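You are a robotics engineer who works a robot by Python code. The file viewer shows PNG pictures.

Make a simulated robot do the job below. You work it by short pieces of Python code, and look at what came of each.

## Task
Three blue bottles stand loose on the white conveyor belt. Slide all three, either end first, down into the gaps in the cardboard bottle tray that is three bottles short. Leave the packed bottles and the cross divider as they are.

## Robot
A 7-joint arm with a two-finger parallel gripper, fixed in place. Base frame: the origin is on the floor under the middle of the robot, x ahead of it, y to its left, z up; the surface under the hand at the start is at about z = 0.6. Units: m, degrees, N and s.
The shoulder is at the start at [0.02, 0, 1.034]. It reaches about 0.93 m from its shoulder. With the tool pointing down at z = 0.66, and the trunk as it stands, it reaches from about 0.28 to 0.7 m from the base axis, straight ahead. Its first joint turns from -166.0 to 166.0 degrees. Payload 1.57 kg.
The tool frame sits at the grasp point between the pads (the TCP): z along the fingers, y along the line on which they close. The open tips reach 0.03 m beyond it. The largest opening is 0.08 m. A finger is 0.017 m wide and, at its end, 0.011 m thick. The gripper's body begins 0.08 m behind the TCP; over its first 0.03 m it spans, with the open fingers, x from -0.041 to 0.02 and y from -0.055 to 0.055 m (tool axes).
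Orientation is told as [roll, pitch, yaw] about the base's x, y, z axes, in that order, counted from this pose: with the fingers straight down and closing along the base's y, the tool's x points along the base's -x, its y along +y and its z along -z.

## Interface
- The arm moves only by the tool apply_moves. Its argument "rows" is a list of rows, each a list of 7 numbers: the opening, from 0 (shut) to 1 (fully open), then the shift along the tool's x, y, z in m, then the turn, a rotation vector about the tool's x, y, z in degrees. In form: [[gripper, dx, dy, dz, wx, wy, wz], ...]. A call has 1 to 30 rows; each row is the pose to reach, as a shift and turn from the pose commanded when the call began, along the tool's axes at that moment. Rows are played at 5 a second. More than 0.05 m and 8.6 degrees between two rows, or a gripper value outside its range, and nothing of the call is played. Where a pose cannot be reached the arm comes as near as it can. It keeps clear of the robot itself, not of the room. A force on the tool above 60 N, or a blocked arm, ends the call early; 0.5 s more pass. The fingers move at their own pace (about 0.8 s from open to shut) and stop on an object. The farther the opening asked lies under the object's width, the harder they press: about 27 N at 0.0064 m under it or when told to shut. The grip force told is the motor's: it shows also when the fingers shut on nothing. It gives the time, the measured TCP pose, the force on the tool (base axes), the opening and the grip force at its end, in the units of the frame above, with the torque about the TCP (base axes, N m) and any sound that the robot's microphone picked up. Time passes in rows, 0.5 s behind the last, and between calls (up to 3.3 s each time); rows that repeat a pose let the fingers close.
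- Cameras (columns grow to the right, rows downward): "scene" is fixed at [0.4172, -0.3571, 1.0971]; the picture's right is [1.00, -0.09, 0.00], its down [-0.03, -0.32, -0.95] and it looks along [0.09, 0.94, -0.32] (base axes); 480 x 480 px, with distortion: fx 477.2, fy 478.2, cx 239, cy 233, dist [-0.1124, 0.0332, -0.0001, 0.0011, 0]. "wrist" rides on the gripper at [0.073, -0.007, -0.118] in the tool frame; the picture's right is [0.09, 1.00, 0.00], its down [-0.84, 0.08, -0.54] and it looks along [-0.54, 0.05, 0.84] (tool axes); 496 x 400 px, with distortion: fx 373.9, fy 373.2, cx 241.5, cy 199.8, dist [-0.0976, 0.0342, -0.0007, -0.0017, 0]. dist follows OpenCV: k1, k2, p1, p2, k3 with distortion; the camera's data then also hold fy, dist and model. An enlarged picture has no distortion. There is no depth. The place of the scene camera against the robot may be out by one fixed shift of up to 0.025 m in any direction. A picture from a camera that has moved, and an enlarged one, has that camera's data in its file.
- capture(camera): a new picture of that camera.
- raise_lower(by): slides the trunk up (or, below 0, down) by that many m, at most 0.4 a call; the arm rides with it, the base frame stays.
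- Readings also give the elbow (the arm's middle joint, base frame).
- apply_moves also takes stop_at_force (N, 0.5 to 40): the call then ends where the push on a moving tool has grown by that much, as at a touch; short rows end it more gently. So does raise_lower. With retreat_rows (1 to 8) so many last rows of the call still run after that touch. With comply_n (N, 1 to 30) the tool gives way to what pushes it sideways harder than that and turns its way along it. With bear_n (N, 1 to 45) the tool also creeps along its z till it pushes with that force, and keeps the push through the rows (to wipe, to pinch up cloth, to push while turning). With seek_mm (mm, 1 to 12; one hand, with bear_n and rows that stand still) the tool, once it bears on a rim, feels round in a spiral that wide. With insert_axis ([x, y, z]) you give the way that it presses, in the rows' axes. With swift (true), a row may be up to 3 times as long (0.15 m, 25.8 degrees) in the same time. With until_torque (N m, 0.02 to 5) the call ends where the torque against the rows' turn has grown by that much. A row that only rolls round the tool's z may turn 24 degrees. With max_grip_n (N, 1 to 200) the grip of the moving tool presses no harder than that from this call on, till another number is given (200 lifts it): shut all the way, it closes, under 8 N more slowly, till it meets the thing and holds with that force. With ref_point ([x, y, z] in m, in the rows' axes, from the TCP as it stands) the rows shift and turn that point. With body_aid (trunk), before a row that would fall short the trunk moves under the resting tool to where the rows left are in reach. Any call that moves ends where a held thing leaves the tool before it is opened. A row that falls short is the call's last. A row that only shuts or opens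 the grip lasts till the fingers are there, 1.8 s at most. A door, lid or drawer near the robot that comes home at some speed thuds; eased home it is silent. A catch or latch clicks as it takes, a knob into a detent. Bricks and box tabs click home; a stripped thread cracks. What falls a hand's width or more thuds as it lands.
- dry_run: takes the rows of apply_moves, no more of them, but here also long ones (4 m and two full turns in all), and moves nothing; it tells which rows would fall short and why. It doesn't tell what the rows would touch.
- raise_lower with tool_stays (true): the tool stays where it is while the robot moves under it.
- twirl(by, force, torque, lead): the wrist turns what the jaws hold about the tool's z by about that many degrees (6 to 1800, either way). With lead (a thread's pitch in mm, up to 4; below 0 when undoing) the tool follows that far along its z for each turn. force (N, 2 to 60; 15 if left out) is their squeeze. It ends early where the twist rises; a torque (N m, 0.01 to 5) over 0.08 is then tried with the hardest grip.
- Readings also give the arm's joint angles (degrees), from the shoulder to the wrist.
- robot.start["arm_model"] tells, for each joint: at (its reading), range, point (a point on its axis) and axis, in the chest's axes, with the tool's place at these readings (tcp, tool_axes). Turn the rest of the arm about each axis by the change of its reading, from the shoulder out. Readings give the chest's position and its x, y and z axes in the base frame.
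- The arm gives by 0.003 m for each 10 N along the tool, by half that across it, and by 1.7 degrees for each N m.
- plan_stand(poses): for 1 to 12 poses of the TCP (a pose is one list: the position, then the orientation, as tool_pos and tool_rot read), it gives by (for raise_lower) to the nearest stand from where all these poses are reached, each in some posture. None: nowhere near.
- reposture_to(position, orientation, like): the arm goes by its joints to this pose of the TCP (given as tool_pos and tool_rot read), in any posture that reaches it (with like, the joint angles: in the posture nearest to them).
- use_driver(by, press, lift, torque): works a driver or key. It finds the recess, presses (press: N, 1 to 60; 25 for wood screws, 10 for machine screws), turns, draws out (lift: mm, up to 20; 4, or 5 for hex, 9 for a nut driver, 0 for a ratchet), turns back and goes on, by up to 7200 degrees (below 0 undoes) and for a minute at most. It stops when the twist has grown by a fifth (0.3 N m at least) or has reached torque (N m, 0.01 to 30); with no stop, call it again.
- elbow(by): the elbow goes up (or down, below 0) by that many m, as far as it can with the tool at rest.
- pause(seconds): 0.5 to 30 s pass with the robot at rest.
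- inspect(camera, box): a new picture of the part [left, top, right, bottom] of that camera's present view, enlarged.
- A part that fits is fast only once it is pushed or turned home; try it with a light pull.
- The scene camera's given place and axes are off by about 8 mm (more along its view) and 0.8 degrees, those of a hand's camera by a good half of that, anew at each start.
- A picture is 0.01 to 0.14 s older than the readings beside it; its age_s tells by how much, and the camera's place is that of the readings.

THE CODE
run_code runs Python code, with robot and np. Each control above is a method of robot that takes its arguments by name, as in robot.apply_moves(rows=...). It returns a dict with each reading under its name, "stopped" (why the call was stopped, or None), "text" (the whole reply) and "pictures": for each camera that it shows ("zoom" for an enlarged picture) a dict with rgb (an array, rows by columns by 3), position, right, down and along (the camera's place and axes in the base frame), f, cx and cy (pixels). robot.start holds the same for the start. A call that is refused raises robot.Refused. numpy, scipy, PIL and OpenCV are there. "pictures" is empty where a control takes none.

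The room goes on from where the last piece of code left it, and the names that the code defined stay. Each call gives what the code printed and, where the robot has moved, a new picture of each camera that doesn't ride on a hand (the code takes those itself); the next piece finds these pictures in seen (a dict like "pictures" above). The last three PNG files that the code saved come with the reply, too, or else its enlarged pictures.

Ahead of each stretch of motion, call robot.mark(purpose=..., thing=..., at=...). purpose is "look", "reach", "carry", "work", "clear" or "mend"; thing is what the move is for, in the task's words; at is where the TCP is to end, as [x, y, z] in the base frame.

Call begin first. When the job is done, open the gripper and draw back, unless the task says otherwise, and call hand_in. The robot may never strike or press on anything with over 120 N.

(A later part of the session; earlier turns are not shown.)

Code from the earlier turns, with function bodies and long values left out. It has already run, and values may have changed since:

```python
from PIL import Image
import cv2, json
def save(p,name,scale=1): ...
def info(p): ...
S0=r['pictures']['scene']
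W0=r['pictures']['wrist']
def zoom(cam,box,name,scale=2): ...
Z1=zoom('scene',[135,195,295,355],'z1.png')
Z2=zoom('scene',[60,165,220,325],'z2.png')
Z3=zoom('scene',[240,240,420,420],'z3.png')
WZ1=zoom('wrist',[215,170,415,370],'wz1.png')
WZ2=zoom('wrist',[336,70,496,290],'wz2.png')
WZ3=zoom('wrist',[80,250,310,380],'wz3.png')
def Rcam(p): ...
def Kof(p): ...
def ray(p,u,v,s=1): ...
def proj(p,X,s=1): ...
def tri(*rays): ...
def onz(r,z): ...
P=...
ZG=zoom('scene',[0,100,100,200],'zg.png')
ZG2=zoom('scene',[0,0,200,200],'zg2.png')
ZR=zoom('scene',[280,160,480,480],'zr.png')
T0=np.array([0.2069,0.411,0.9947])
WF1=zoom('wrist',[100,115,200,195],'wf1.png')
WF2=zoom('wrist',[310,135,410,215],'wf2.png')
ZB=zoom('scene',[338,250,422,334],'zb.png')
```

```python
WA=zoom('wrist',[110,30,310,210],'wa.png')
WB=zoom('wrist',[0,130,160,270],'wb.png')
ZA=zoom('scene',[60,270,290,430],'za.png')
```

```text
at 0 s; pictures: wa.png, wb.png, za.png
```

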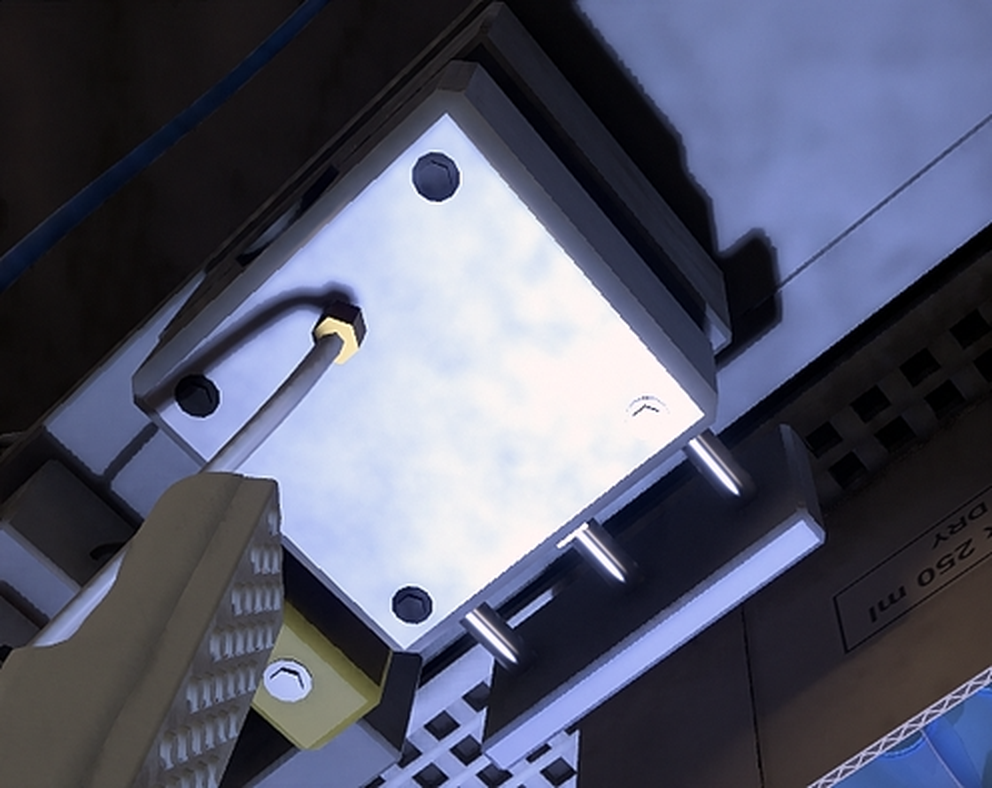

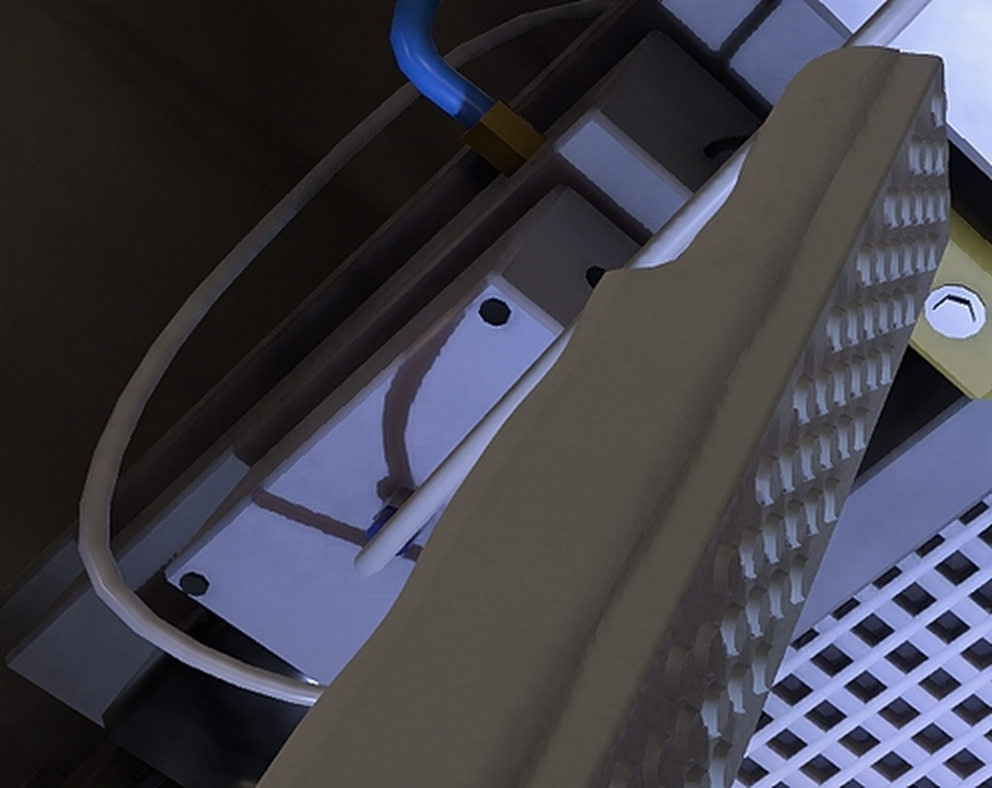

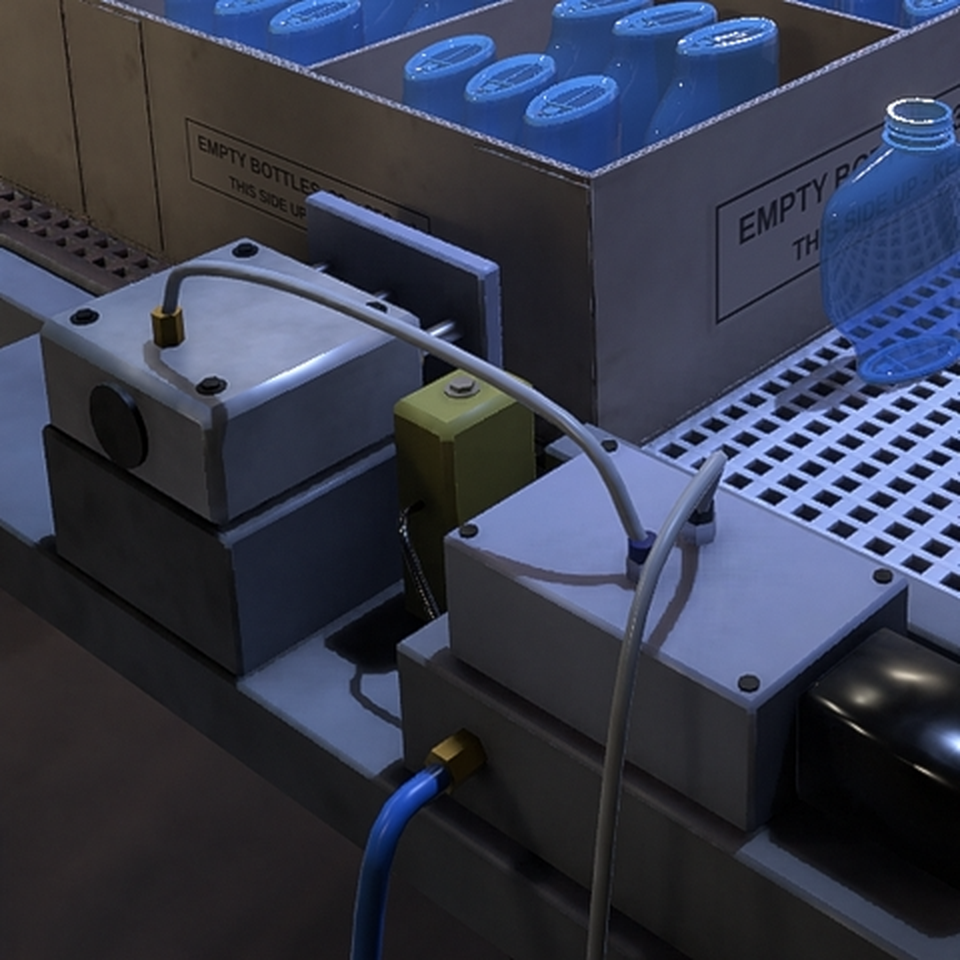

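```python
from scipy.spatial.transform import Rotation as Rot, Slerp
from scipy.optimize import least_squares
R00=np.diag([-1.,1,-1])
def Rtool(rpy): return Rot.from_euler('xyz',rpy,degrees=True).as_matrix()@R00
def rpy_of(R): return Rot.from_matrix(R@R00).as_euler('xyz',degrees=True)
CAL={'s':np.zeros(6),'w':np.zeros(6)}
def is_scene(p): return np.allclose(p['position'],S0['position'],atol=1e-4)
def cpose(p,cal=None):
    cal=cal or CAL
    c=cal['s' if is_scene(p) else 'w']
    if '_R' not in p: p['_R']=Rcam(p)
    R=p['_R']
    return p['position']+R@c[:3], R@Rot.from_rotvec(c[3:]).as_matrix()
def fix(p,cal=None):
    o,R=cpose(p,cal); q=dict(p); q.pop('_R',None); q.update(position=o,right=R[:,0],down=R[:,1],along=R[:,2]); return q
def nxy(p,u,v,s=2):
    u=(u+0.5)/s-0.5; v=(v+0.5)/s-0.5
    return cv2.undistortPoints(np.array([[[u,v]]],float),Kof(p),np.asarray(p.get('dist',np.zeros(5)),float))[0,0]
OBS=[] # name,pic,xy,sigma(rad)
def ob(n,p,u,v,sg=0.001,s=2): OBS.append((n,p,nxy(p,u,v,s),sg))
for n,a,b in [('corner',(Z1,391,495),(WZ1,155,293)),('divR',(Z1,848,283),(WZ1,564,653)),('divF',(Z2,437,515),(WF2,598,194)),
 ('cross',(Z1,450,175),(WZ2,818,740)),('mouthA',(Z3,210,113),(WZ1,339,605)),('pk1',(Z1,365,383),(WZ1,480,286)),('pk2',(Z1,591,288),(WZ1,662,476)),
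 ('pk3',(Z2,440,436),(WZ2,830,308)),('pk4',(Z2,743,387),(WZ2,834,600)),
 ('s1',(Z2,106,873),(WA,435,179)),('s2',(Z2,340,776),(WA,647,416)),('s3',(ZA,210,383),(WA,196,398)),('bolt',(Z1,202,799),(WA,287,684)),
 ('g1',(ZA,468,530),(WB,494,312)),('g2',(ZA,749,682),(WB,193,584))]:
    ob(n,*a,sg=0.0008 if not n.startswith('pk') else 0.0015); ob(n,*b,sg=0.0012 if not n.startswith('pk') else 0.002)
ob('baseC',Z3,675,843,0.002);ob('baseC',WZ3,236,295,0.002)
ob('baseB',ZB,350,810,0.006);ob('baseB',WZ3,733,455,0.002)
ob('cornerL',Z2,78,397,0.001); ob('cornerR2',ZR,487,166,0.001); ob('cornerR3',ZR,694,74,0.0015); ob('cornerLo',Z1,399,850,0.001); ob('cornerLo',WZ1,156,110,0.02)
KNOWN={}
Rt0=Rtool([0.05,0,-0.05]); T0=np.array([0.2071,0.411,0.995])
for n,c,o_ in [('f1',(0.008,-0.04,0.03),[(WF1,583,235)]),('f2',(-0.008,-0.04,0.03),[(WF1,596,555),(ZG,526,622)]),('f3',(0.008,0.04,0.03),[(WF2,333,190),(ZG,556,545)]),('f4',(-0.008,0.04,0.03),[(WF2,255,497),(ZG,647,543)])]:
    KNOWN[n]=T0+Rt0@np.array(c)
    for a in o_: ob(n,*a,sg=0.001 if a[0] is ZG else 0.004)
def solveBA(verbose=True):
    global PTS
    names=sorted({o[0] for o in OBS}-set(KNOWN))
    X0=[]
    for n in names:
        rs=[]
        for o in OBS:
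            if o[0]==n:
                c,R=cpose(o[1]); d=R@np.r_[o[2],1]; rs.append((c,d/np.linalg.norm(d)))
        X0.append(tri(*rs)[0] if len(rs)>1 and np.ptp([r[0] for r in rs],axis=0).max()>0.01 else onz(rs[0],0.755))
    def res(x):
        cal={'s':x[:6],'w':x[6:12]}; X=dict(zip(names,x[12:].reshape(-1,3))); X.update(KNOWN); r=[]; cache={}
        for n,p,xy,sg in OBS:
            if id(p) not in cache: cache[id(p)]=cpose(p,cal)
            c,R=cache[id(p)]; q=(X[n]-c)@R; r+=list((q[:2]/q[2]-xy)/sg)
        r+=list(x[:3]/0.014)+list(x[3:6]/np.radians(0.6))+list(x[6:9]/0.003)+list(x[9:12]/np.radians(0.4))
        for n in ('divR','divF','cross','cornerL','cornerR2','cornerR3'): r.append((X[n][2]-X['corner'][2])/0.0005)
        for a,b in (('s1','s2'),('s1','s3'),('g1','g2'),('pk1','pk2'),('pk1','pk3'),('pk1','pk4'),('baseB','baseC')): r.append((X[a][2]-X[b][2])/0.0007)
        r+=list((X['cornerLo']-X['corner'])[:2]/0.001)
        a=X['cornerL']-X['corner']; b=X['cornerR2']-X['corner']; r.append(a@b/np.linalg.norm(a)/np.linalg.norm(b)/0.003)
        return np.array(r)
    sol=least_squares(res,np.r_[CAL['s'],CAL['w'],np.ravel(X0)],loss='soft_l1',f_scale=2,x_scale=0.01)
    CAL['s']=sol.x[:6];CAL['w']=sol.x[6:12]; PTS=dict(zip(names,sol.x[12:].reshape(-1,3)))
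    sd=np.sqrt(np.diag(np.linalg.pinv(sol.jac.T@sol.jac)))
    if verbose:
        print('scene',CAL['s'][:3],np.degrees(CAL['s'][3:]),'wrist',CAL['w'][:3],np.degrees(CAL['w'][3:]),'cost',sol.cost)
        for i,n in enumerate(names): print(n,PTS[n],sd[12+3*i:15+3*i])
        r=res(sol.x)
        print([(OBS[i][0],r[2*i:2*i+2].round(1).tolist()) for i in range(len(OBS)) if np.abs(r[2*i:2*i+2]).max()>1.8])
solveBA()
```

```text
scene [ 0.0124  0.0036 -0.0015] [ 0.1612  0.1552 -0.0047] wrist [-0.0026 -0.0015  0.0007] [ 0.2606 -0.4969  0.0393] cost 17.677775974438024
baseB [0.7798 0.4725 0.6079] [0.0064 0.0044 0.0043]
baseC [0.6905 0.2341 0.6079] [0.0052 0.0039 0.0043]
bolt [0.38   0.3176 0.7063] [0.0021 0.002  0.0027]
corner [0.4329 0.4093 0.7522] [0.0023 0.0019 0.0023]
cornerL [0.1438 0.6971 0.7522] [0.0026 0.0051 0.0024]
cornerLo [0.4327 0.4092 0.6328] [0.0025 0.0021 0.0035]
cornerR2 [0.782  0.7603 0.7522] [0.0061 0.0075 0.0024]
cornerR3 [1.1204 1.0965 0.7522] [0.012  0.0181 0.0024]
cross [0.4617 0.7229 0.7521] [0.0029 0.004  0.0024]
divF [0.2934 0.5527 0.7521] [0.0015 0.0021 0.0023]
divR [0.6001 0.583  0.7523] [0.0039 0.0033 0.0024]
g1 [0.387  0.2124 0.7096] [0.0023 0.0026 0.0028]
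g2 [0.4751 0.1245 0.7096] [0.0032 0.0035 0.0029]
mouthA [0.5922 0.4928 0.7435] [0.0037 0.0028 0.0027]
pk1 [0.4257 0.5166 0.7456] [0.0024 0.0024 0.0024]
pk2 [0.5078 0.5999 0.7456] [0.0032 0.0032 0.0025]
pk3 [0.2861 0.6564 0.7456] [0.0017 0.0031 0.0025]
pk4 [0.3992 0.706  0.7456] [0.0025 0.0039 0.0025]
s1 [0.2277 0.3599 0.7216] [0.0011 0.0014 0.0024]
s2 [0.2825 0.4155 0.7215] [0.0013 0.0015 0.0024]
s3 [0.2874 0.3001 0.7216] [0.0014 0.0018 0.0025]
[('divF', [-5.5, 1.2]), ('divF', [0.3, 2.0])]
at 0 s; pictures: none, as the robot has not moved
```

```python
ZAa=zoom('scene',[235,252,319,336],'zaa.png')
ZC=zoom('scene',[320,316,420,416],'zc.png')
def rect(p,z,o,eu,ev,ur,vr,ppm=2000,grid=0.02):
    # picture: columns = -u (u to left), rows = -v (v up)
    q=fix(p)
    us=np.arange(ur[1],ur[0],-1/ppm); vs=np.arange(vr[1],vr[0],-1/ppm)
    U,V=np.meshgrid(us,vs)
    X=np.stack([o[0]+U*eu[0]+V*ev[0],o[1]+U*eu[1]+V*ev[1],np.full_like(U,z)],-1).reshape(-1,3)
    uv=proj(q,X).reshape(*U.shape,2).astype(np.float32)
    im=cv2.remap(np.asarray(p['rgb']).astype(np.uint8),uv[...,0],uv[...,1],cv2.INTER_CUBIC).copy()
    if grid:
        ov=im.copy()
        for g in np.arange(np.ceil(ur[0]/grid),ur[1]/grid+1e-6):
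            c=int(round((ur[1]-g*grid)*ppm)); cv2.line(ov,(c,0),(c,im.shape[0]),(255,255,0),1); cv2.putText(im,'%d'%round(g*grid*1000),(c+2,12),0,0.4,(255,255,0),1);cv2.putText(ov,'%d'%round(g*grid*1000),(c+2,12),0,0.4,(255,255,0),1)
        for g in np.arange(np.ceil(vr[0]/grid),vr[1]/grid+1e-6):
            c=int(round((vr[1]-g*grid)*ppm)); cv2.line(ov,(0,c),(im.shape[1],c),(255,255,0),1); cv2.putText(im,'%d'%round(g*grid*1000),(2,c-2),0,0.4,(255,255,0),1);cv2.putText(ov,'%d'%round(g*grid*1000),(2,c-2),0,0.4,(255,255,0),1)
        im=cv2.addWeighted(im,0.7,ov,0.3,0)
    return im
O=PTS['corner'].copy(); a=np.radians(45.1); ev=np.array([np.cos(a),np.sin(a),0]); eu=np.array([-np.sin(a),np.cos(a),0])
def uvz(X): X=np.array(X); return np.array([(X-O)@eu,(X-O)@ev,X[2]])
for n in ('divF','divR','cross','cornerL','cornerR2','pk1','pk2','pk3','pk4','mouthA','baseB','baseC'): print(n,uvz(PTS[n]))
for pt in [(185,316),(273,350),(365,383),(408,239),(500,263),(591,288)]: print(uvz(onz(ray(fix(Z1),*pt,2),0.7456)))
for pt in [(290,388),(362,410),(440,436),(521,322),(595,342),(665,364),(743,387)]: print(uvz(onz(ray(fix(Z2),*pt,2),0.7456)))
Image.fromarray(rect(W0,0.7456,O,eu,ev,(-0.1,0.4),(-0.04,0.3))).save('r1.png')
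```

```text
divF [0.2    0.0031 0.7521]
divR [0.0042 0.241  0.7523]
cross [0.201  0.2424 0.7521]
cornerL [ 0.408  -0.0003  0.7522]
cornerR2 [0.0005 0.495  0.7522]
pk1 [0.0809 0.0709 0.7456]
pk2 [0.0816 0.1879 0.7456]
pk3 [0.2785 0.0714 0.7456]
pk4 [0.2334 0.1863 0.7456]
mouthA [-0.0539  0.1715  0.7435]
baseB [-0.2011  0.2896  0.6079]
baseC [-0.3061  0.0577  0.6079]
[0.1739 0.0759 0.7456]
[0.1258 0.0725 0.7456]
[0.0803 0.0708 0.7456]
[0.1715 0.187  0.7456]
[0.1261 0.1888 0.7456]
[0.0824 0.1895 0.7456]
[0.372  0.0709 0.7456]
[0.3275 0.0723 0.7456]
[0.2795 0.0721 0.7456]
[0.3719 0.1888 0.7456]
[0.3254 0.1897 0.7456]
[0.2804 0.1877 0.7456]
[0.234  0.1869 0.7456]
at 0 s; pictures: zaa.png, zc.png, r1.png
```

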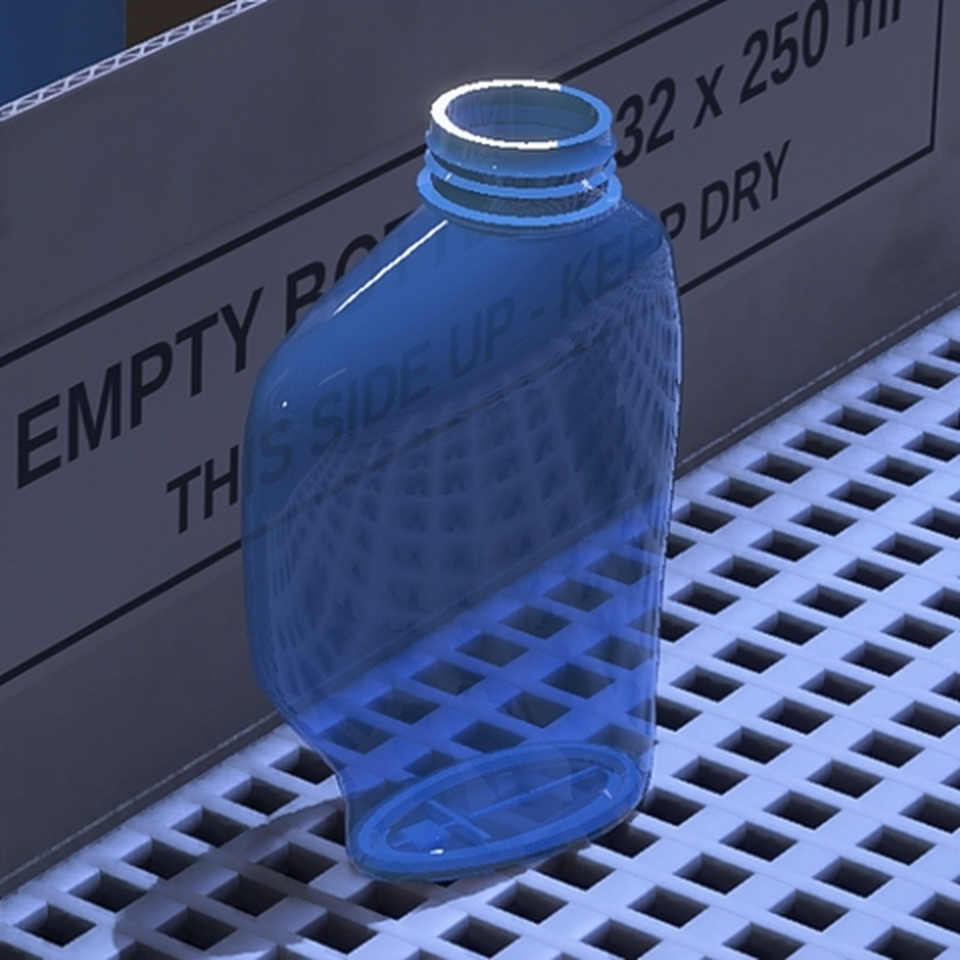

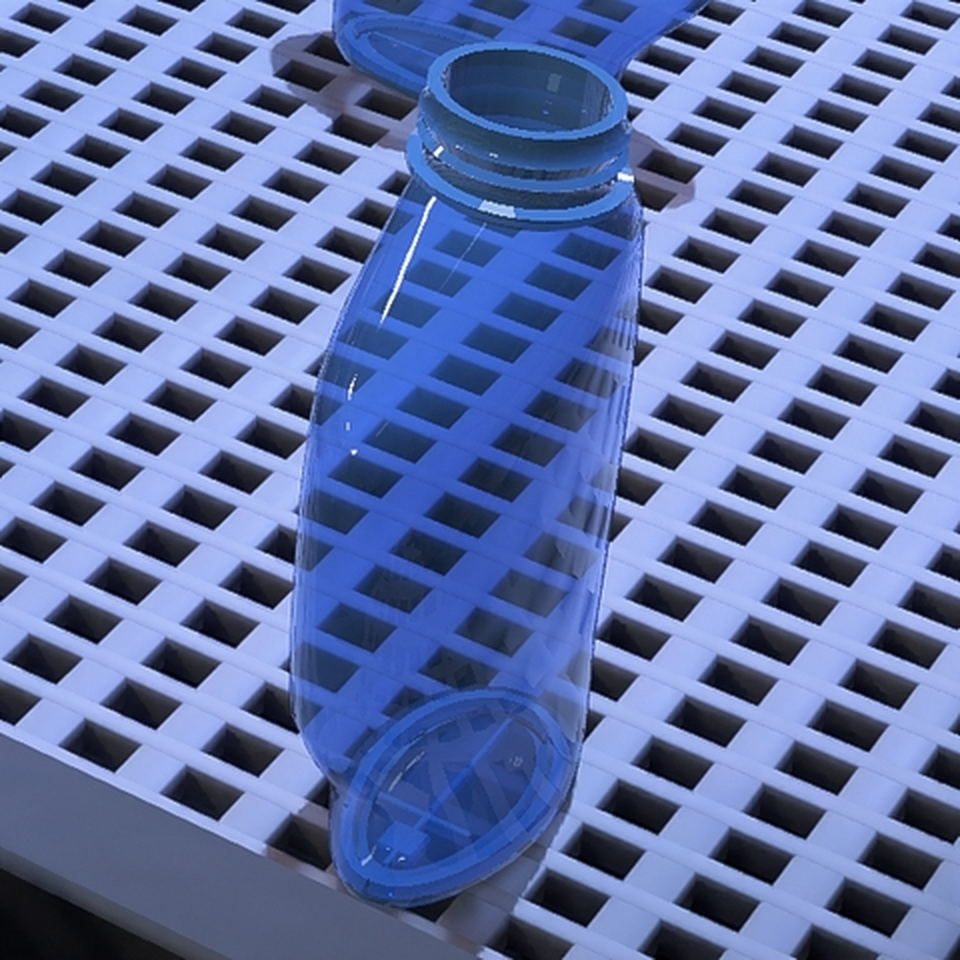

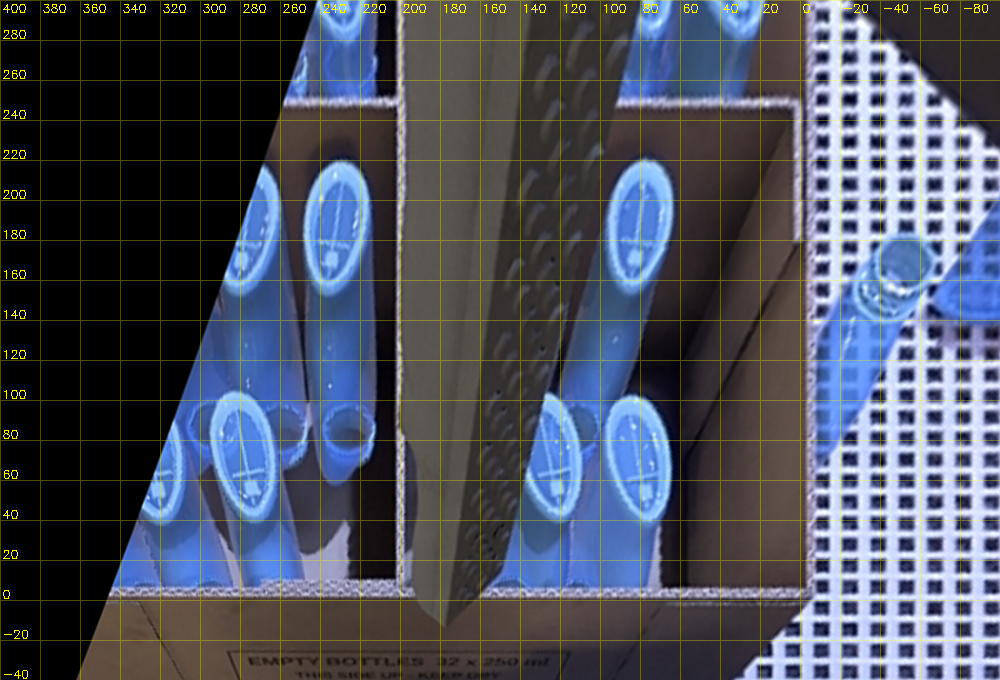

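```python
ZT=0.7435
MO={'A':onz(ray(fix(ZAa),521,114,2),ZT),'B':onz(ray(fix(ZB),442,149,2),ZT),'C':onz(ray(fix(ZC),527,92,2),ZT)}
print(MO)
for n,p,a,b in(('A',ZAa,(430,112),(612,117)),('B',ZB,(351,143),(533,155)),('C',ZC,(427,80),(628,103))):
    print(n,'neck dia',np.linalg.norm(onz(ray(fix(p),*a,2),ZT)-onz(ray(fix(p),*b,2),ZT)))
for n,p,a,b,c in(('A',ZAa,(445,814),(612,767),(497,806)),('C',ZC,(425,803),(524,716),(455,793)),('B',WZ3,(705,462),(775,440),(733,455)),('C',WZ3,(220,283),(280,318),(236,295))):
    for z in (0.604,0.608):
        d=onz(ray(fix(p),*a,2),z)-onz(ray(fix(p),*b,2),z); print(n,z,np.degrees(np.arctan2(d[1],d[0])),onz(ray(fix(p),*c,2),z))
SIL={'A':(ZAa,[(420,213),(380,250),(325,297),(275,350),(255,390),(245,450),(242,520),(247,600),(255,665),(272,705),(300,738),(330,768),(344,800),(348,845),(370,872),(430,883),(520,871),(590,848),(635,815),(652,770),(660,660),(668,540),(679,440),(684,340),(679,265),(665,228),(635,205)]),
'B':(ZB,[(325,216),(280,230),(252,262),(234,315),(222,400),(216,520),(213,640),(205,740),(206,790),(240,828),(290,850),(562,812),(600,785),(650,752),(685,712),(705,640),(722,550),(728,480),(720,425),(690,385),(640,335),(590,295),(545,264)]),
'C':(ZC,[(403,195),(375,245),(345,305),(320,370),(305,470),(296,580),(291,680),(298,740),(318,770),(331,810),(333,860),(355,897),(400,906),(470,888),(530,852),(570,800),(586,740),(598,630),(612,500),(630,380),(642,270),(641,205)])}
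HS=np.array([0,0.012,0.022,0.035,0.05,0.07,0.088,0.10,0.112,0.122])
def rings(shape,n=48,sub=3):
    xf,xb,b=shape
    hh=np.interp(np.arange((len(HS)-1)*sub+1)/sub,np.arange(len(HS)),HS)
    f=np.interp(hh,HS,xf);k=np.interp(hh,HS,xb);bb=np.interp(hh,HS,b)
    t=np.linspace(0,2*np.pi,n,endpoint=False)
    return np.stack([((f-k)/2)[:,None]+((f+k)/2)[:,None]*np.cos(t),bb[:,None]*np.sin(t),hh[:,None]+0*t],-1)
def place(R3,xy,yaw,zb):
    c,s=np.cos(yaw),np.sin(yaw)
    return np.stack([xy[0]+c*R3[...,0]-s*R3[...,1],xy[1]+s*R3[...,0]+c*R3[...,1],zb+R3[...,2]],-1)
def pproj(q,X,s=2):
    c=(X-q['position'])@np.stack([q['right'],q['down'],q['along']],1)
    uv=np.stack([q['f']*c[...,0]/c[...,2]+q['cx'],q['f']*c[...,1]/c[...,2]+q['cy']],-1); return (uv+0.5)*s-0.5
def sdist(uv,pts):
    # signed distance to union of convex rings
    e=np.roll(uv,-1,1)-uv; nrm=np.stack([e[...,1],-e[...,0]],-1); nrm/=np.linalg.norm(nrm,axis=-1,keepdims=True)
    sg=np.sign(np.sum(nrm*(uv-uv.mean(1,keepdims=True)),-1)); nrm*=sg[...,None]
    d=np.einsum('rnk,pk->prn',nrm,np.array(pts,float))-np.sum(nrm*uv,-1)[None]
    return d.max(2).min(1)
sh0=np.array([[0.033,0.034,0.042,0.058,0.063,0.066,0.064,0.05,0.033,0.017],[0.032,0.032,0.032,0.032,0.033,0.033,0.033,0.032,0.029,0.017],[0.016,0.017,0.018,0.019,0.02,0.02,0.02,0.019,0.018,0.016]])
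FX={n:fix(SIL[n][0]) for n in SIL}
y0={'A':np.radians(-140),'B':np.radians(-58),'C':np.radians(-122)}
def res(x):
    sh=x[:30].reshape(3,10); zb=x[30]; r=[]
    R3=rings(sh,40,8)
    for i,n in enumerate('ABC'):
        r+=list(sdist(pproj(FX[n],place(R3,MO[n],x[31+i],zb)),SIL[n][1])/2.5)
    r+=list((sh-sh0).ravel()/0.005)+list(np.diff(sh[2],2)/0.001)+[(x[31+i]-y0[n])/0.1 for i,n in enumerate('ABC')]
    return np.array(r)
sol=least_squares(res,np.r_[sh0.ravel(),0.604,[y0[n] for n in 'ABC']],x_scale=0.01)
SH=sol.x[:30].reshape(3,10); print(SH,sol.x[30],np.degrees(sol.x[31:]),sol.cost)
```

```text
{'A': array([0.5925, 0.4914, 0.7435]), 'B': array([0.7805, 0.4692, 0.7435]), 'C': array([0.6894, 0.2325, 0.7435])}
A neck dia 0.031211360160009957
B neck dia 0.031057950483760317
C neck dia 0.030907368938066292
A 0.604 -156.88962076025788 [0.5938 0.5007 0.604 ]
A 0.608 -156.88962076025786 [0.5925 0.4937 0.608 ]
C 0.604 -140.5187888984089 [0.6928 0.2392 0.604 ]
C 0.608 -140.51878889840893 [0.6907 0.2343 0.608 ]
B 0.604 -58.71252470433281 [0.7851 0.4729 0.604 ]
B 0.608 -58.71252470433268 [0.78   0.4724 0.608 ]
C 0.604 -128.29964581764958 [0.6937 0.2329 0.604 ]
C 0.608 -128.29964581764952 [0.6893 0.2342 0.608 ]
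[[0.026  0.0404 0.0343 0.0492 0.0575 0.0606 0.0603 0.0602 0.0434 0.0114]
 [0.0358 0.0365 0.0369 0.0348 0.0371 0.0389 0.0389 0.0382 0.0334 0.0174]
 [0.0145 0.0159 0.0188 0.0198 0.0198 0.0197 0.0199 0.0196 0.018  0.0157]] 0.6044950589297032 [-144.8442  -54.0741 -131.4762] 92.73386045445457
at 0 s; pictures: none, as the robot has not moved
```

```python
WC=zoom('wrist',[85,272,175,352],'wc.png')
WAB=zoom('wrist',[215,272,315,362],'wab.png')
ims=[]
ex=np.array([1.,0,0]);ey=np.array([0,1.,0])
row1=[rect(p,0.607,MO[n],ey,ex,(-0.05,0.05),(-0.05,0.05),4000,0.01)[:400,:400] for n,p in (('A',ZAa),('B',ZB),('C',ZC))]
row2=[rect(p,0.607,MO[n],ey,ex,(-0.05,0.05),(-0.05,0.05),4000,0.01)[:400,:400] for n,p in (('A',WAB),('B',WAB),('C',WC))]
Image.fromarray(np.vstack([np.hstack(row1),np.hstack(row2)])).save('r2.png')
```

```text
at 0 s; pictures: wc.png, wab.png, r2.png
```

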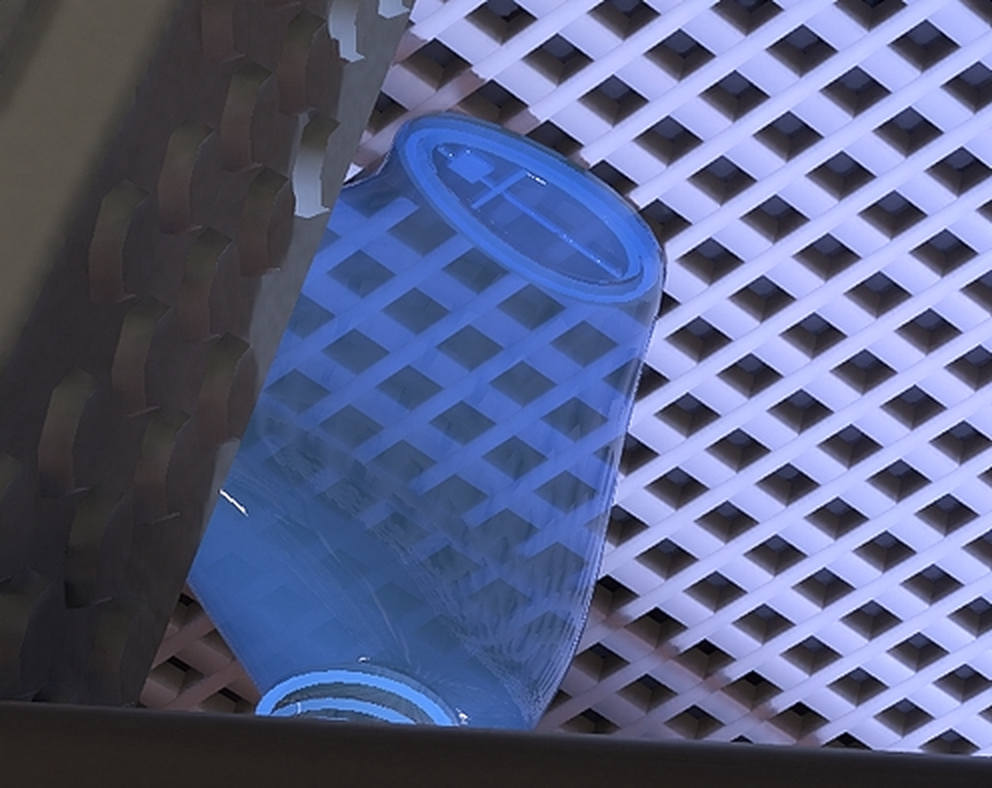

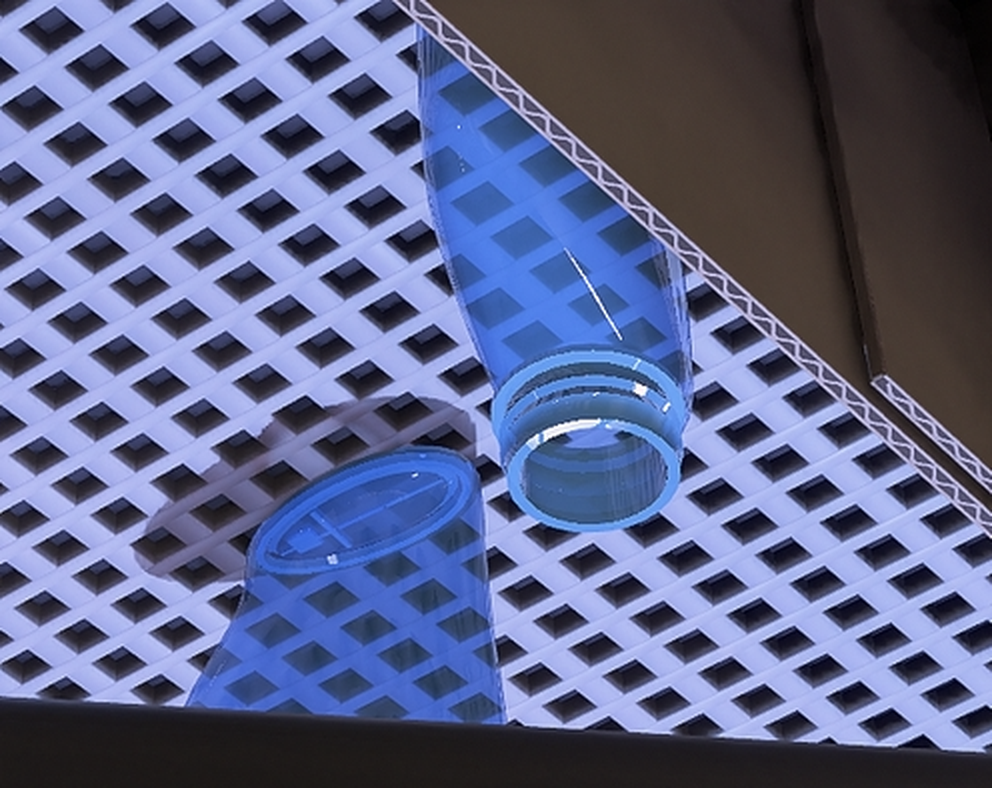

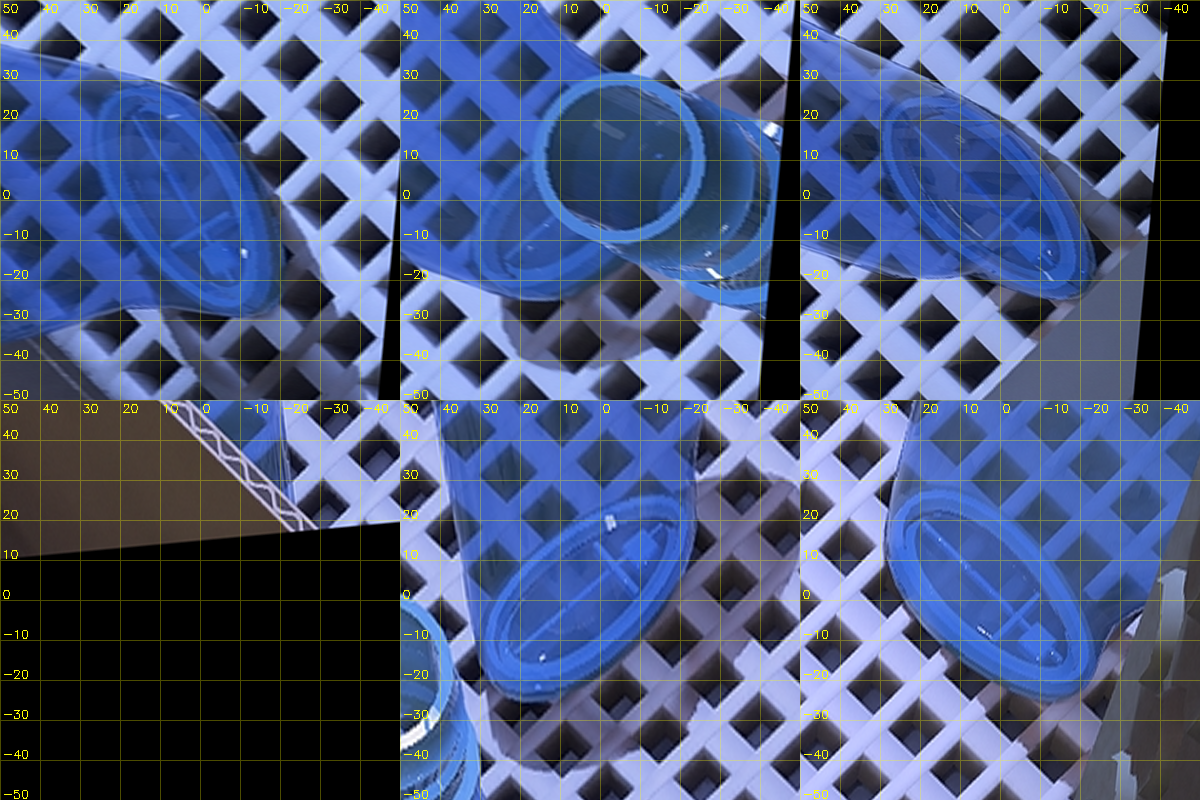

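```python
AM=robot.start['arm_model']
def fk(q,chest=1.0352):
    R=np.eye(3);t=np.zeros(3);pts=[]
    for i in range(7):
        ax=np.array(AM['axis'][i]);ax=ax/np.linalg.norm(ax);p=np.array(AM['point'][i]);pts.append(R@p+t)
        Ri=Rot.from_rotvec(ax*np.radians(q[i]-AM['at'][i])).as_matrix()
        t=R@(p-Ri@p)+t;R=R@Ri
    off=np.array([0,0,chest])
    return R@np.array(AM['tcp'])+t+off,R@np.array(AM['tool_axes']).T,np.array(pts)+off
print([(q4,round(float(np.linalg.norm(np.diff(fk([0,0,0,q4,0,0,0])[2][[1,5]],axis=0))),4)) for q4 in (2,6,10,15,20,25,30,40)])
def Rz(d): return Rot.from_euler('z',d,degrees=True).as_matrix()
def Rgr(az,tilt,flip=False):
    R=Rz(az)@Rot.from_euler('y',-tilt,degrees=True).as_matrix()@R00
    return R@Rz(180) if flip else R
def W(u,v,z): X=O+u*eu+v*ev; X[2]=z; return X
CMD={'p':T0.copy(),'R':Rt0.copy(),'g':1.0}
def row(p,R,g,base=None):
    b=base or CMD
    return [float(g),*map(float,b['R'].T@(p-b['p'])),*map(float,np.degrees(Rot.from_matrix(b['R'].T@R).as_rotvec()))]
def tcp(top,R,depth,zg): return np.array(top)-[0,0,depth]-R[:,2]*zg
def wd(p,R): w=p-0.225*R[:,2]; return round(float(np.hypot(w[0]-0.02,w[1])),4),round(float(w[2]),3)
PL={'A':(MO['A'],Rgr(34,25),0.006,0.024),'G2':(W(0.037,0.188,0.7456),Rgr(45,25),0.006,0.024),
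'C':(MO['C'],Rgr(-44,15),0.006,0.024),'G1':(W(0.03,0.072,0.7456),Rgr(-45,15),0.006,0.024),
'B':(MO['B'],Rgr(38,56,True),0.001,0.02),'G3':(W(0.229,0.054,0.7456),Rgr(135,56,True),0.001,0.02)}
for n,a in PL.items():
    p=tcp(*a);R=a[1]; print(n,p,rpy_of(R),wd(p,R))
    print('   ',robot.plan_stand(poses=[[*map(float,p),*map(float,rpy_of(R))]]+([[*map(float,p+[0,0,0.17]),*map(float,rpy_of(R))]] if n!='B' else []))['text'])
print('cable',tri(ray(fix(ZA),720,455,2),ray(fix(WB),320,695,2)))
for z in (0.75,0.8,0.85): print('post',onz(ray(fix(ZR),803,570,2),z),uvz(onz(ray(fix(ZR),803,570,2),z)))
```

```text
[(2, 0.7011), (6, 0.7026), (10, 0.7033), (15, 0.703), (20, 0.7013), (25, 0.6982), (30, 0.6939), (40, 0.6812)]
A [0.5841 0.4857 0.7593] [ -0. -25.  34.] (0.65, 0.963)
    by: 0.0
G2 [0.5323 0.5614 0.7614] [  0. -25.  45.] (0.665, 0.965)
    by: None
C [0.685  0.2368 0.7607] [  0. -15. -44.] (0.682, 0.978)
    by: None
G1 [0.4581 0.4859 0.7628] [  0. -15. -45.] (0.6598, 0.98)
    by: None
B [0.7675 0.4589 0.7537] [   0.   56. -142.] (0.6921, 0.88)
    by: None
G3 [0.3206 0.5975 0.7558] [  0.  56. -45.] (0.6354, 0.882)
    by: 0.0
cable (array([0.4695, 0.1774, 0.7546]), [0.00186080600153663, 0.0018608060015368234])
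post [0.7434 0.1383 0.75  ] [-0.4112  0.0272  0.75  ]
post [0.6978 0.0658 0.8   ] [-0.4301 -0.0564  0.8   ]
post [ 0.6522 -0.0067  0.85  ] [-0.4489 -0.14    0.85  ]
at 0 s; pictures: scene
```

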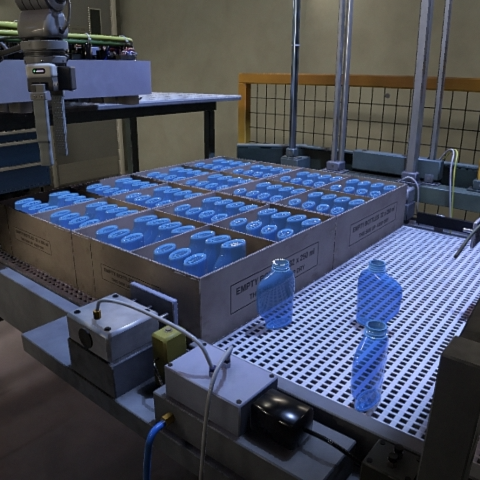

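```python
def pose(n,dz=0): a=PL[n]; return tcp(*a)+[0,0,dz],a[1]
seq=[('A',0.07),('A',0),('A',0.17),('G2',0.17),('G2',0),('G2',0.06),('C',0.07),('C',0),('C',0.17),('G1',0.17),('G1',0),('G1',0.07),('B',0.12),('B',0)]
r=robot.dry_run(rows=[row(*pose(*s),1) for s in seq]); print(r['text']); print(r.keys())
for n in ('G2','C','G1','B'):
    for dz in (0,0.17):
        p,R=pose(n,dz); print(n,dz,robot.plan_stand(poses=[[*map(float,p),*map(float,rpy_of(R))]])['text'])
```

```text
would fall short: row 14 (row 14: the arm is stretched; short by 0.02 m and 0.0 degrees; the last pose is in reach with the trunk moved by -0.05 m; with body_aid the robot looks for a place from which the rows are in reach)
dict_keys(['stopped', 'text', 'would fall short', 'pictures'])
G2 0 by: -0.1
G2 0.17 by: 0.1
C 0 by: None
C 0.17 by: None
G1 0 by: 0.0
G1 0.17 by: 0.1
B 0 by: None
B 0.17 by: None
at 0 s; pictures: scene
```

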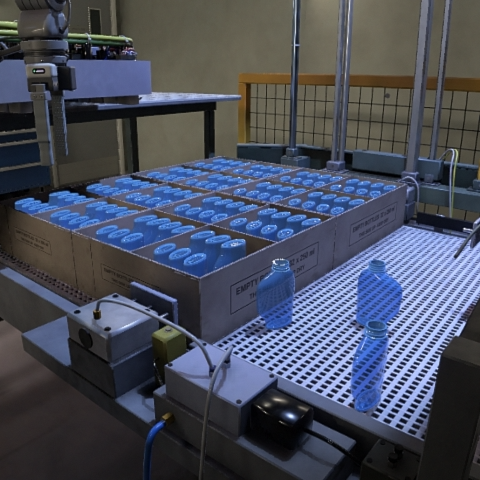

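```python
from scipy.ndimage import gaussian_filter1d
def path(wps,v=0.04,w=7.0,blend=0.5,ramp=3.0,start=None):
    """wps: list of (p,R,g); returns smooth list of poses"""
    s=start or CMD
    wps=[(s['p'],s['R'],s['g'])]+list(wps)
    L=[0]
    for a,b in zip(wps[:-1],wps[1:]):
        L.append(L[-1]+max(np.linalg.norm(b[0]-a[0])/v,np.degrees(Rot.from_matrix(a[1].T@b[1]).magnitude())/w,1e-3))
    L=np.array(L); N=2001; ss=np.linspace(0,L[-1],N); ss[-1]=L[-1]
    Pp=np.stack([np.interp(ss,L,[x[0][k] for x in wps]) for k in range(3)],1)
    Q=Slerp(L,Rot.from_matrix([x[1] for x in wps]))(ss).as_quat()
    for i in range(1,N):
        if Q[i]@Q[i-1]<0: Q[i]*=-1
    G=np.interp(ss,L,[x[2] for x in wps]); D=np.c_[Pp,Q]
    if blend and len(wps)>2:
        E=np.r_[2*D[0]-D[:0:-1],D,2*D[-1]-D[-2::-1]]; D=gaussian_filter1d(E,blend/(L[-1]/N),axis=0,mode='nearest')[N-1:2*N-1]
    n=int(np.ceil(L[-1]+min(ramp,L[-1]+0.5))); t=np.linspace(0,n,N); rp=min(ramp,n/2)
    sp=np.minimum(1,np.minimum(t,n-t)/rp); c=np.cumsum(sp); c=(c-c[0])/(c[-1]-c[0])
    idx=np.round(np.interp(np.arange(1,n+1),t,c)*(N-1)).astype(int)
    out=[(D[i,:3],Rot.from_quat(D[i,3:]).as_matrix(),float(G[i])) for i in idx]; out[-1]=wps[-1]
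    return out
LAST={}
def play(poses,dry=False,**kw):
    rows=[row(*x) for x in poses]
    if dry: print(len(rows),robot.dry_run(rows=rows)['text']); return
    r=robot.apply_moves(rows=rows,**kw); LAST.clear(); LAST.update(r)
    print(r['text'])
    if r['stopped'] is None: CMD.update(p=np.array(poses[-1][0]),R=poses[-1][1],g=poses[-1][2])
    else: CMD.update(p=np.array(r['tool_pos']),R=Rtool(r['tool_rot']),g=poses[-1][2]); print('STOPPED',r['stopped'])
    print('err mm',(np.array(r['tool_pos'])-poses[-1][0])*1000,'deg',np.degrees(Rot.from_matrix(Rtool(r['tool_rot'])@poses[-1][1].T).as_rotvec()))
    return r
def fl(x): return [round(float(a),4) for a in x]
RA=Rgr(34,23); pA=tcp(MO['A'],RA,0.006,0.024); pre=pA+[-0.008,-0.005,0.05]
pp=path([(pre+[-0.05,-0.02,0.06],RA,0.7),(pre,RA,0.65)],blend=1.0)
play(pp,dry=True)
robot.mark(purpose='reach',thing='loose blue bottle beside the tray',at=fl(pA))
r=play(pp)
W1=robot.capture(camera='wrist')['pictures']['wrist']; save(W1,'w1.png',2); T1=(np.array(r['tool_pos']),Rtool(r['tool_rot']),r['width'])
ZG1=zoom('scene',[230,190,330,290],'zg1.png')
```

```text
14 every row is in reach
t: 3.4
tool_pos: [0.5765, 0.4818, 0.8091]
tool_rot: [0.0, -22.8, 33.8]
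force: [0.0, -0.2, 0.2]
torque: [-0.02, 0.02, 0.0]
width: 0.053
grasp_force: 0.0
joint angles: [-35.0, 64.9, 15.1, 56.4, -25.3, 38.7, 21.9]
elbow: [0.2953, 0.1977, 1.1559]
joints allow a turn about the tool's z of: [180.0, -210.0]
trunk travel left (down, up): [-0.214, 0.266]
chest position: [0.0003, 0.0004, 1.0352]
chest axes: [[1.0, 0.0, 0.0], [0.0, 1.0, 0.0], [0.0, 0.0, 1.0]]
err mm [-0.2167  0.6871 -0.4921] deg [-0.1115  0.166  -0.2   ]
at 3 s; pictures: scene, w1.png, zg1.png
```

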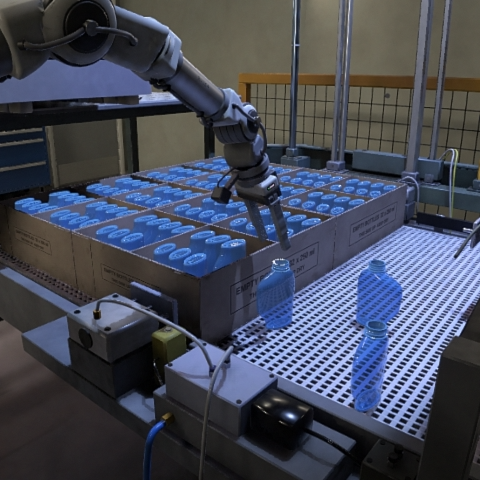

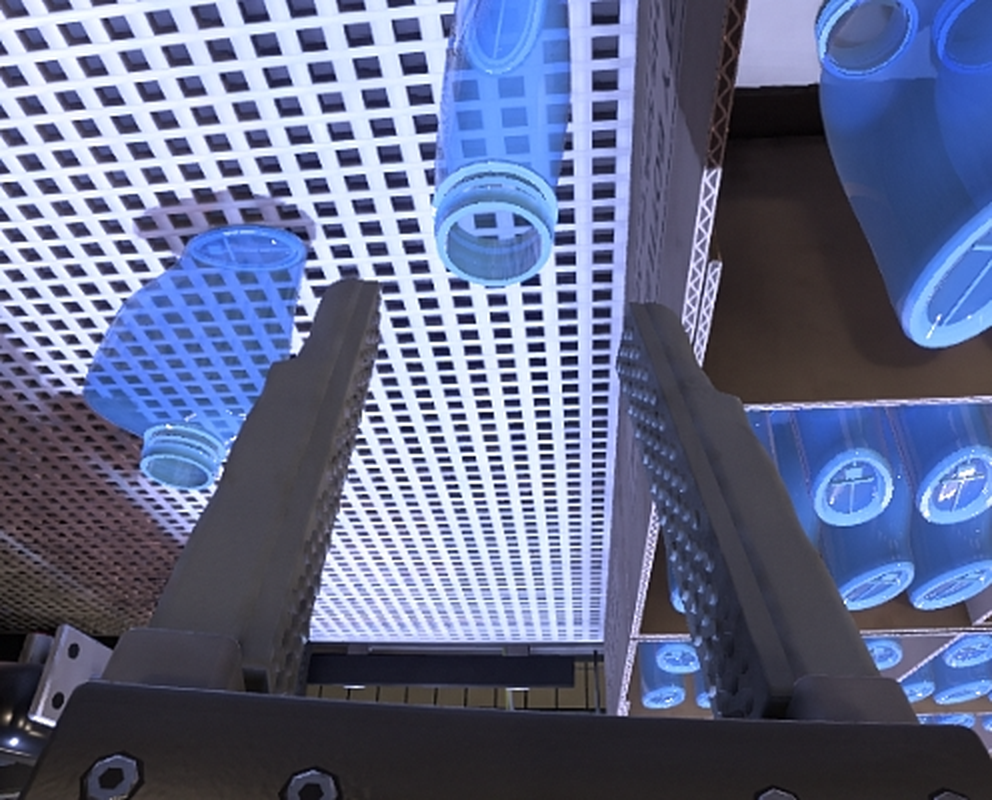

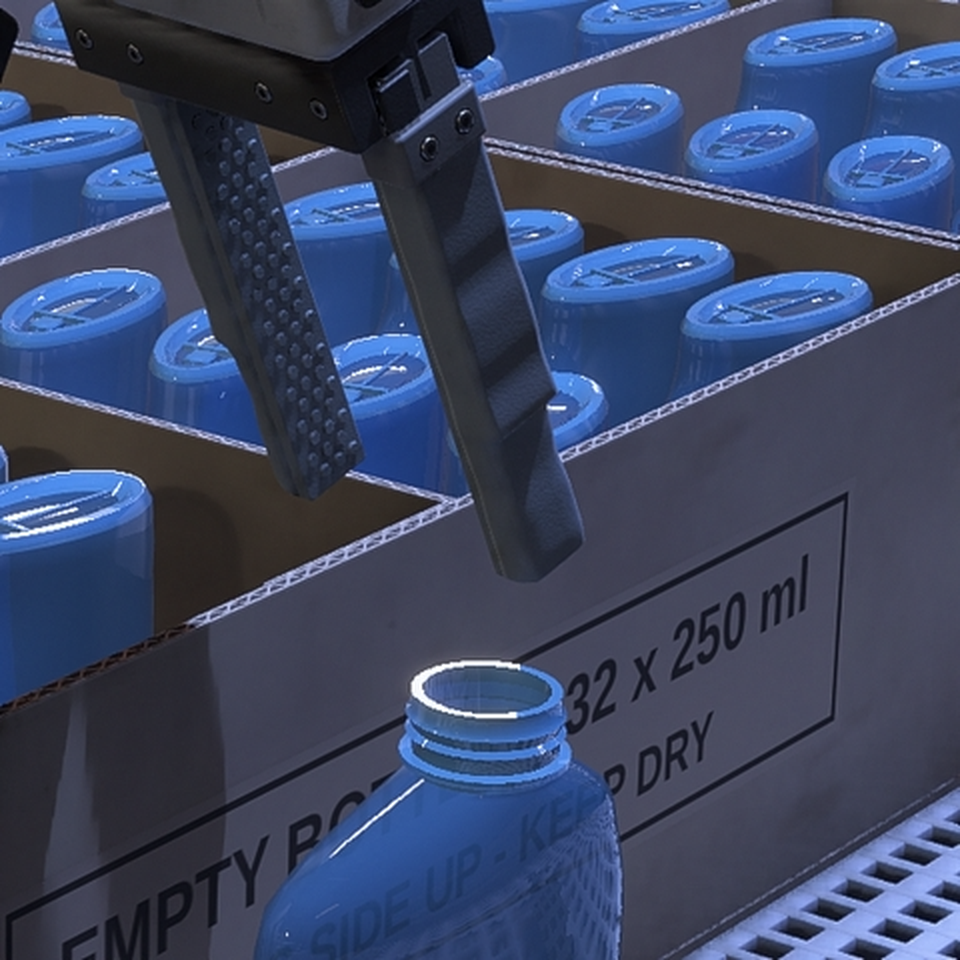

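```python
W1a=zoom('wrist',[170,0,370,160],'w1a.png')
W1b=zoom('wrist',[20,100,200,255],'w1b.png')
W1c=zoom('wrist',[296,90,496,290],'w1c.png')
print(proj(fix(W1a),MO['A'],2),proj(fix(W1b),[MO['B'],PTS['baseB']],2))
print(proj(fix(ZG1),[T1[0]+T1[1]@np.array([x,0.0265,0.03]) for x in (0.008,-0.008)],2))
```

```text
[[394.204  579.5097]] [[382.2249 680.2733]
 [581.8386 117.3935]]
[[347.0687 508.5178]
 [400.7332 464.832 ]]
at 3 s; pictures: w1a.png, w1b.png, w1c.png
```

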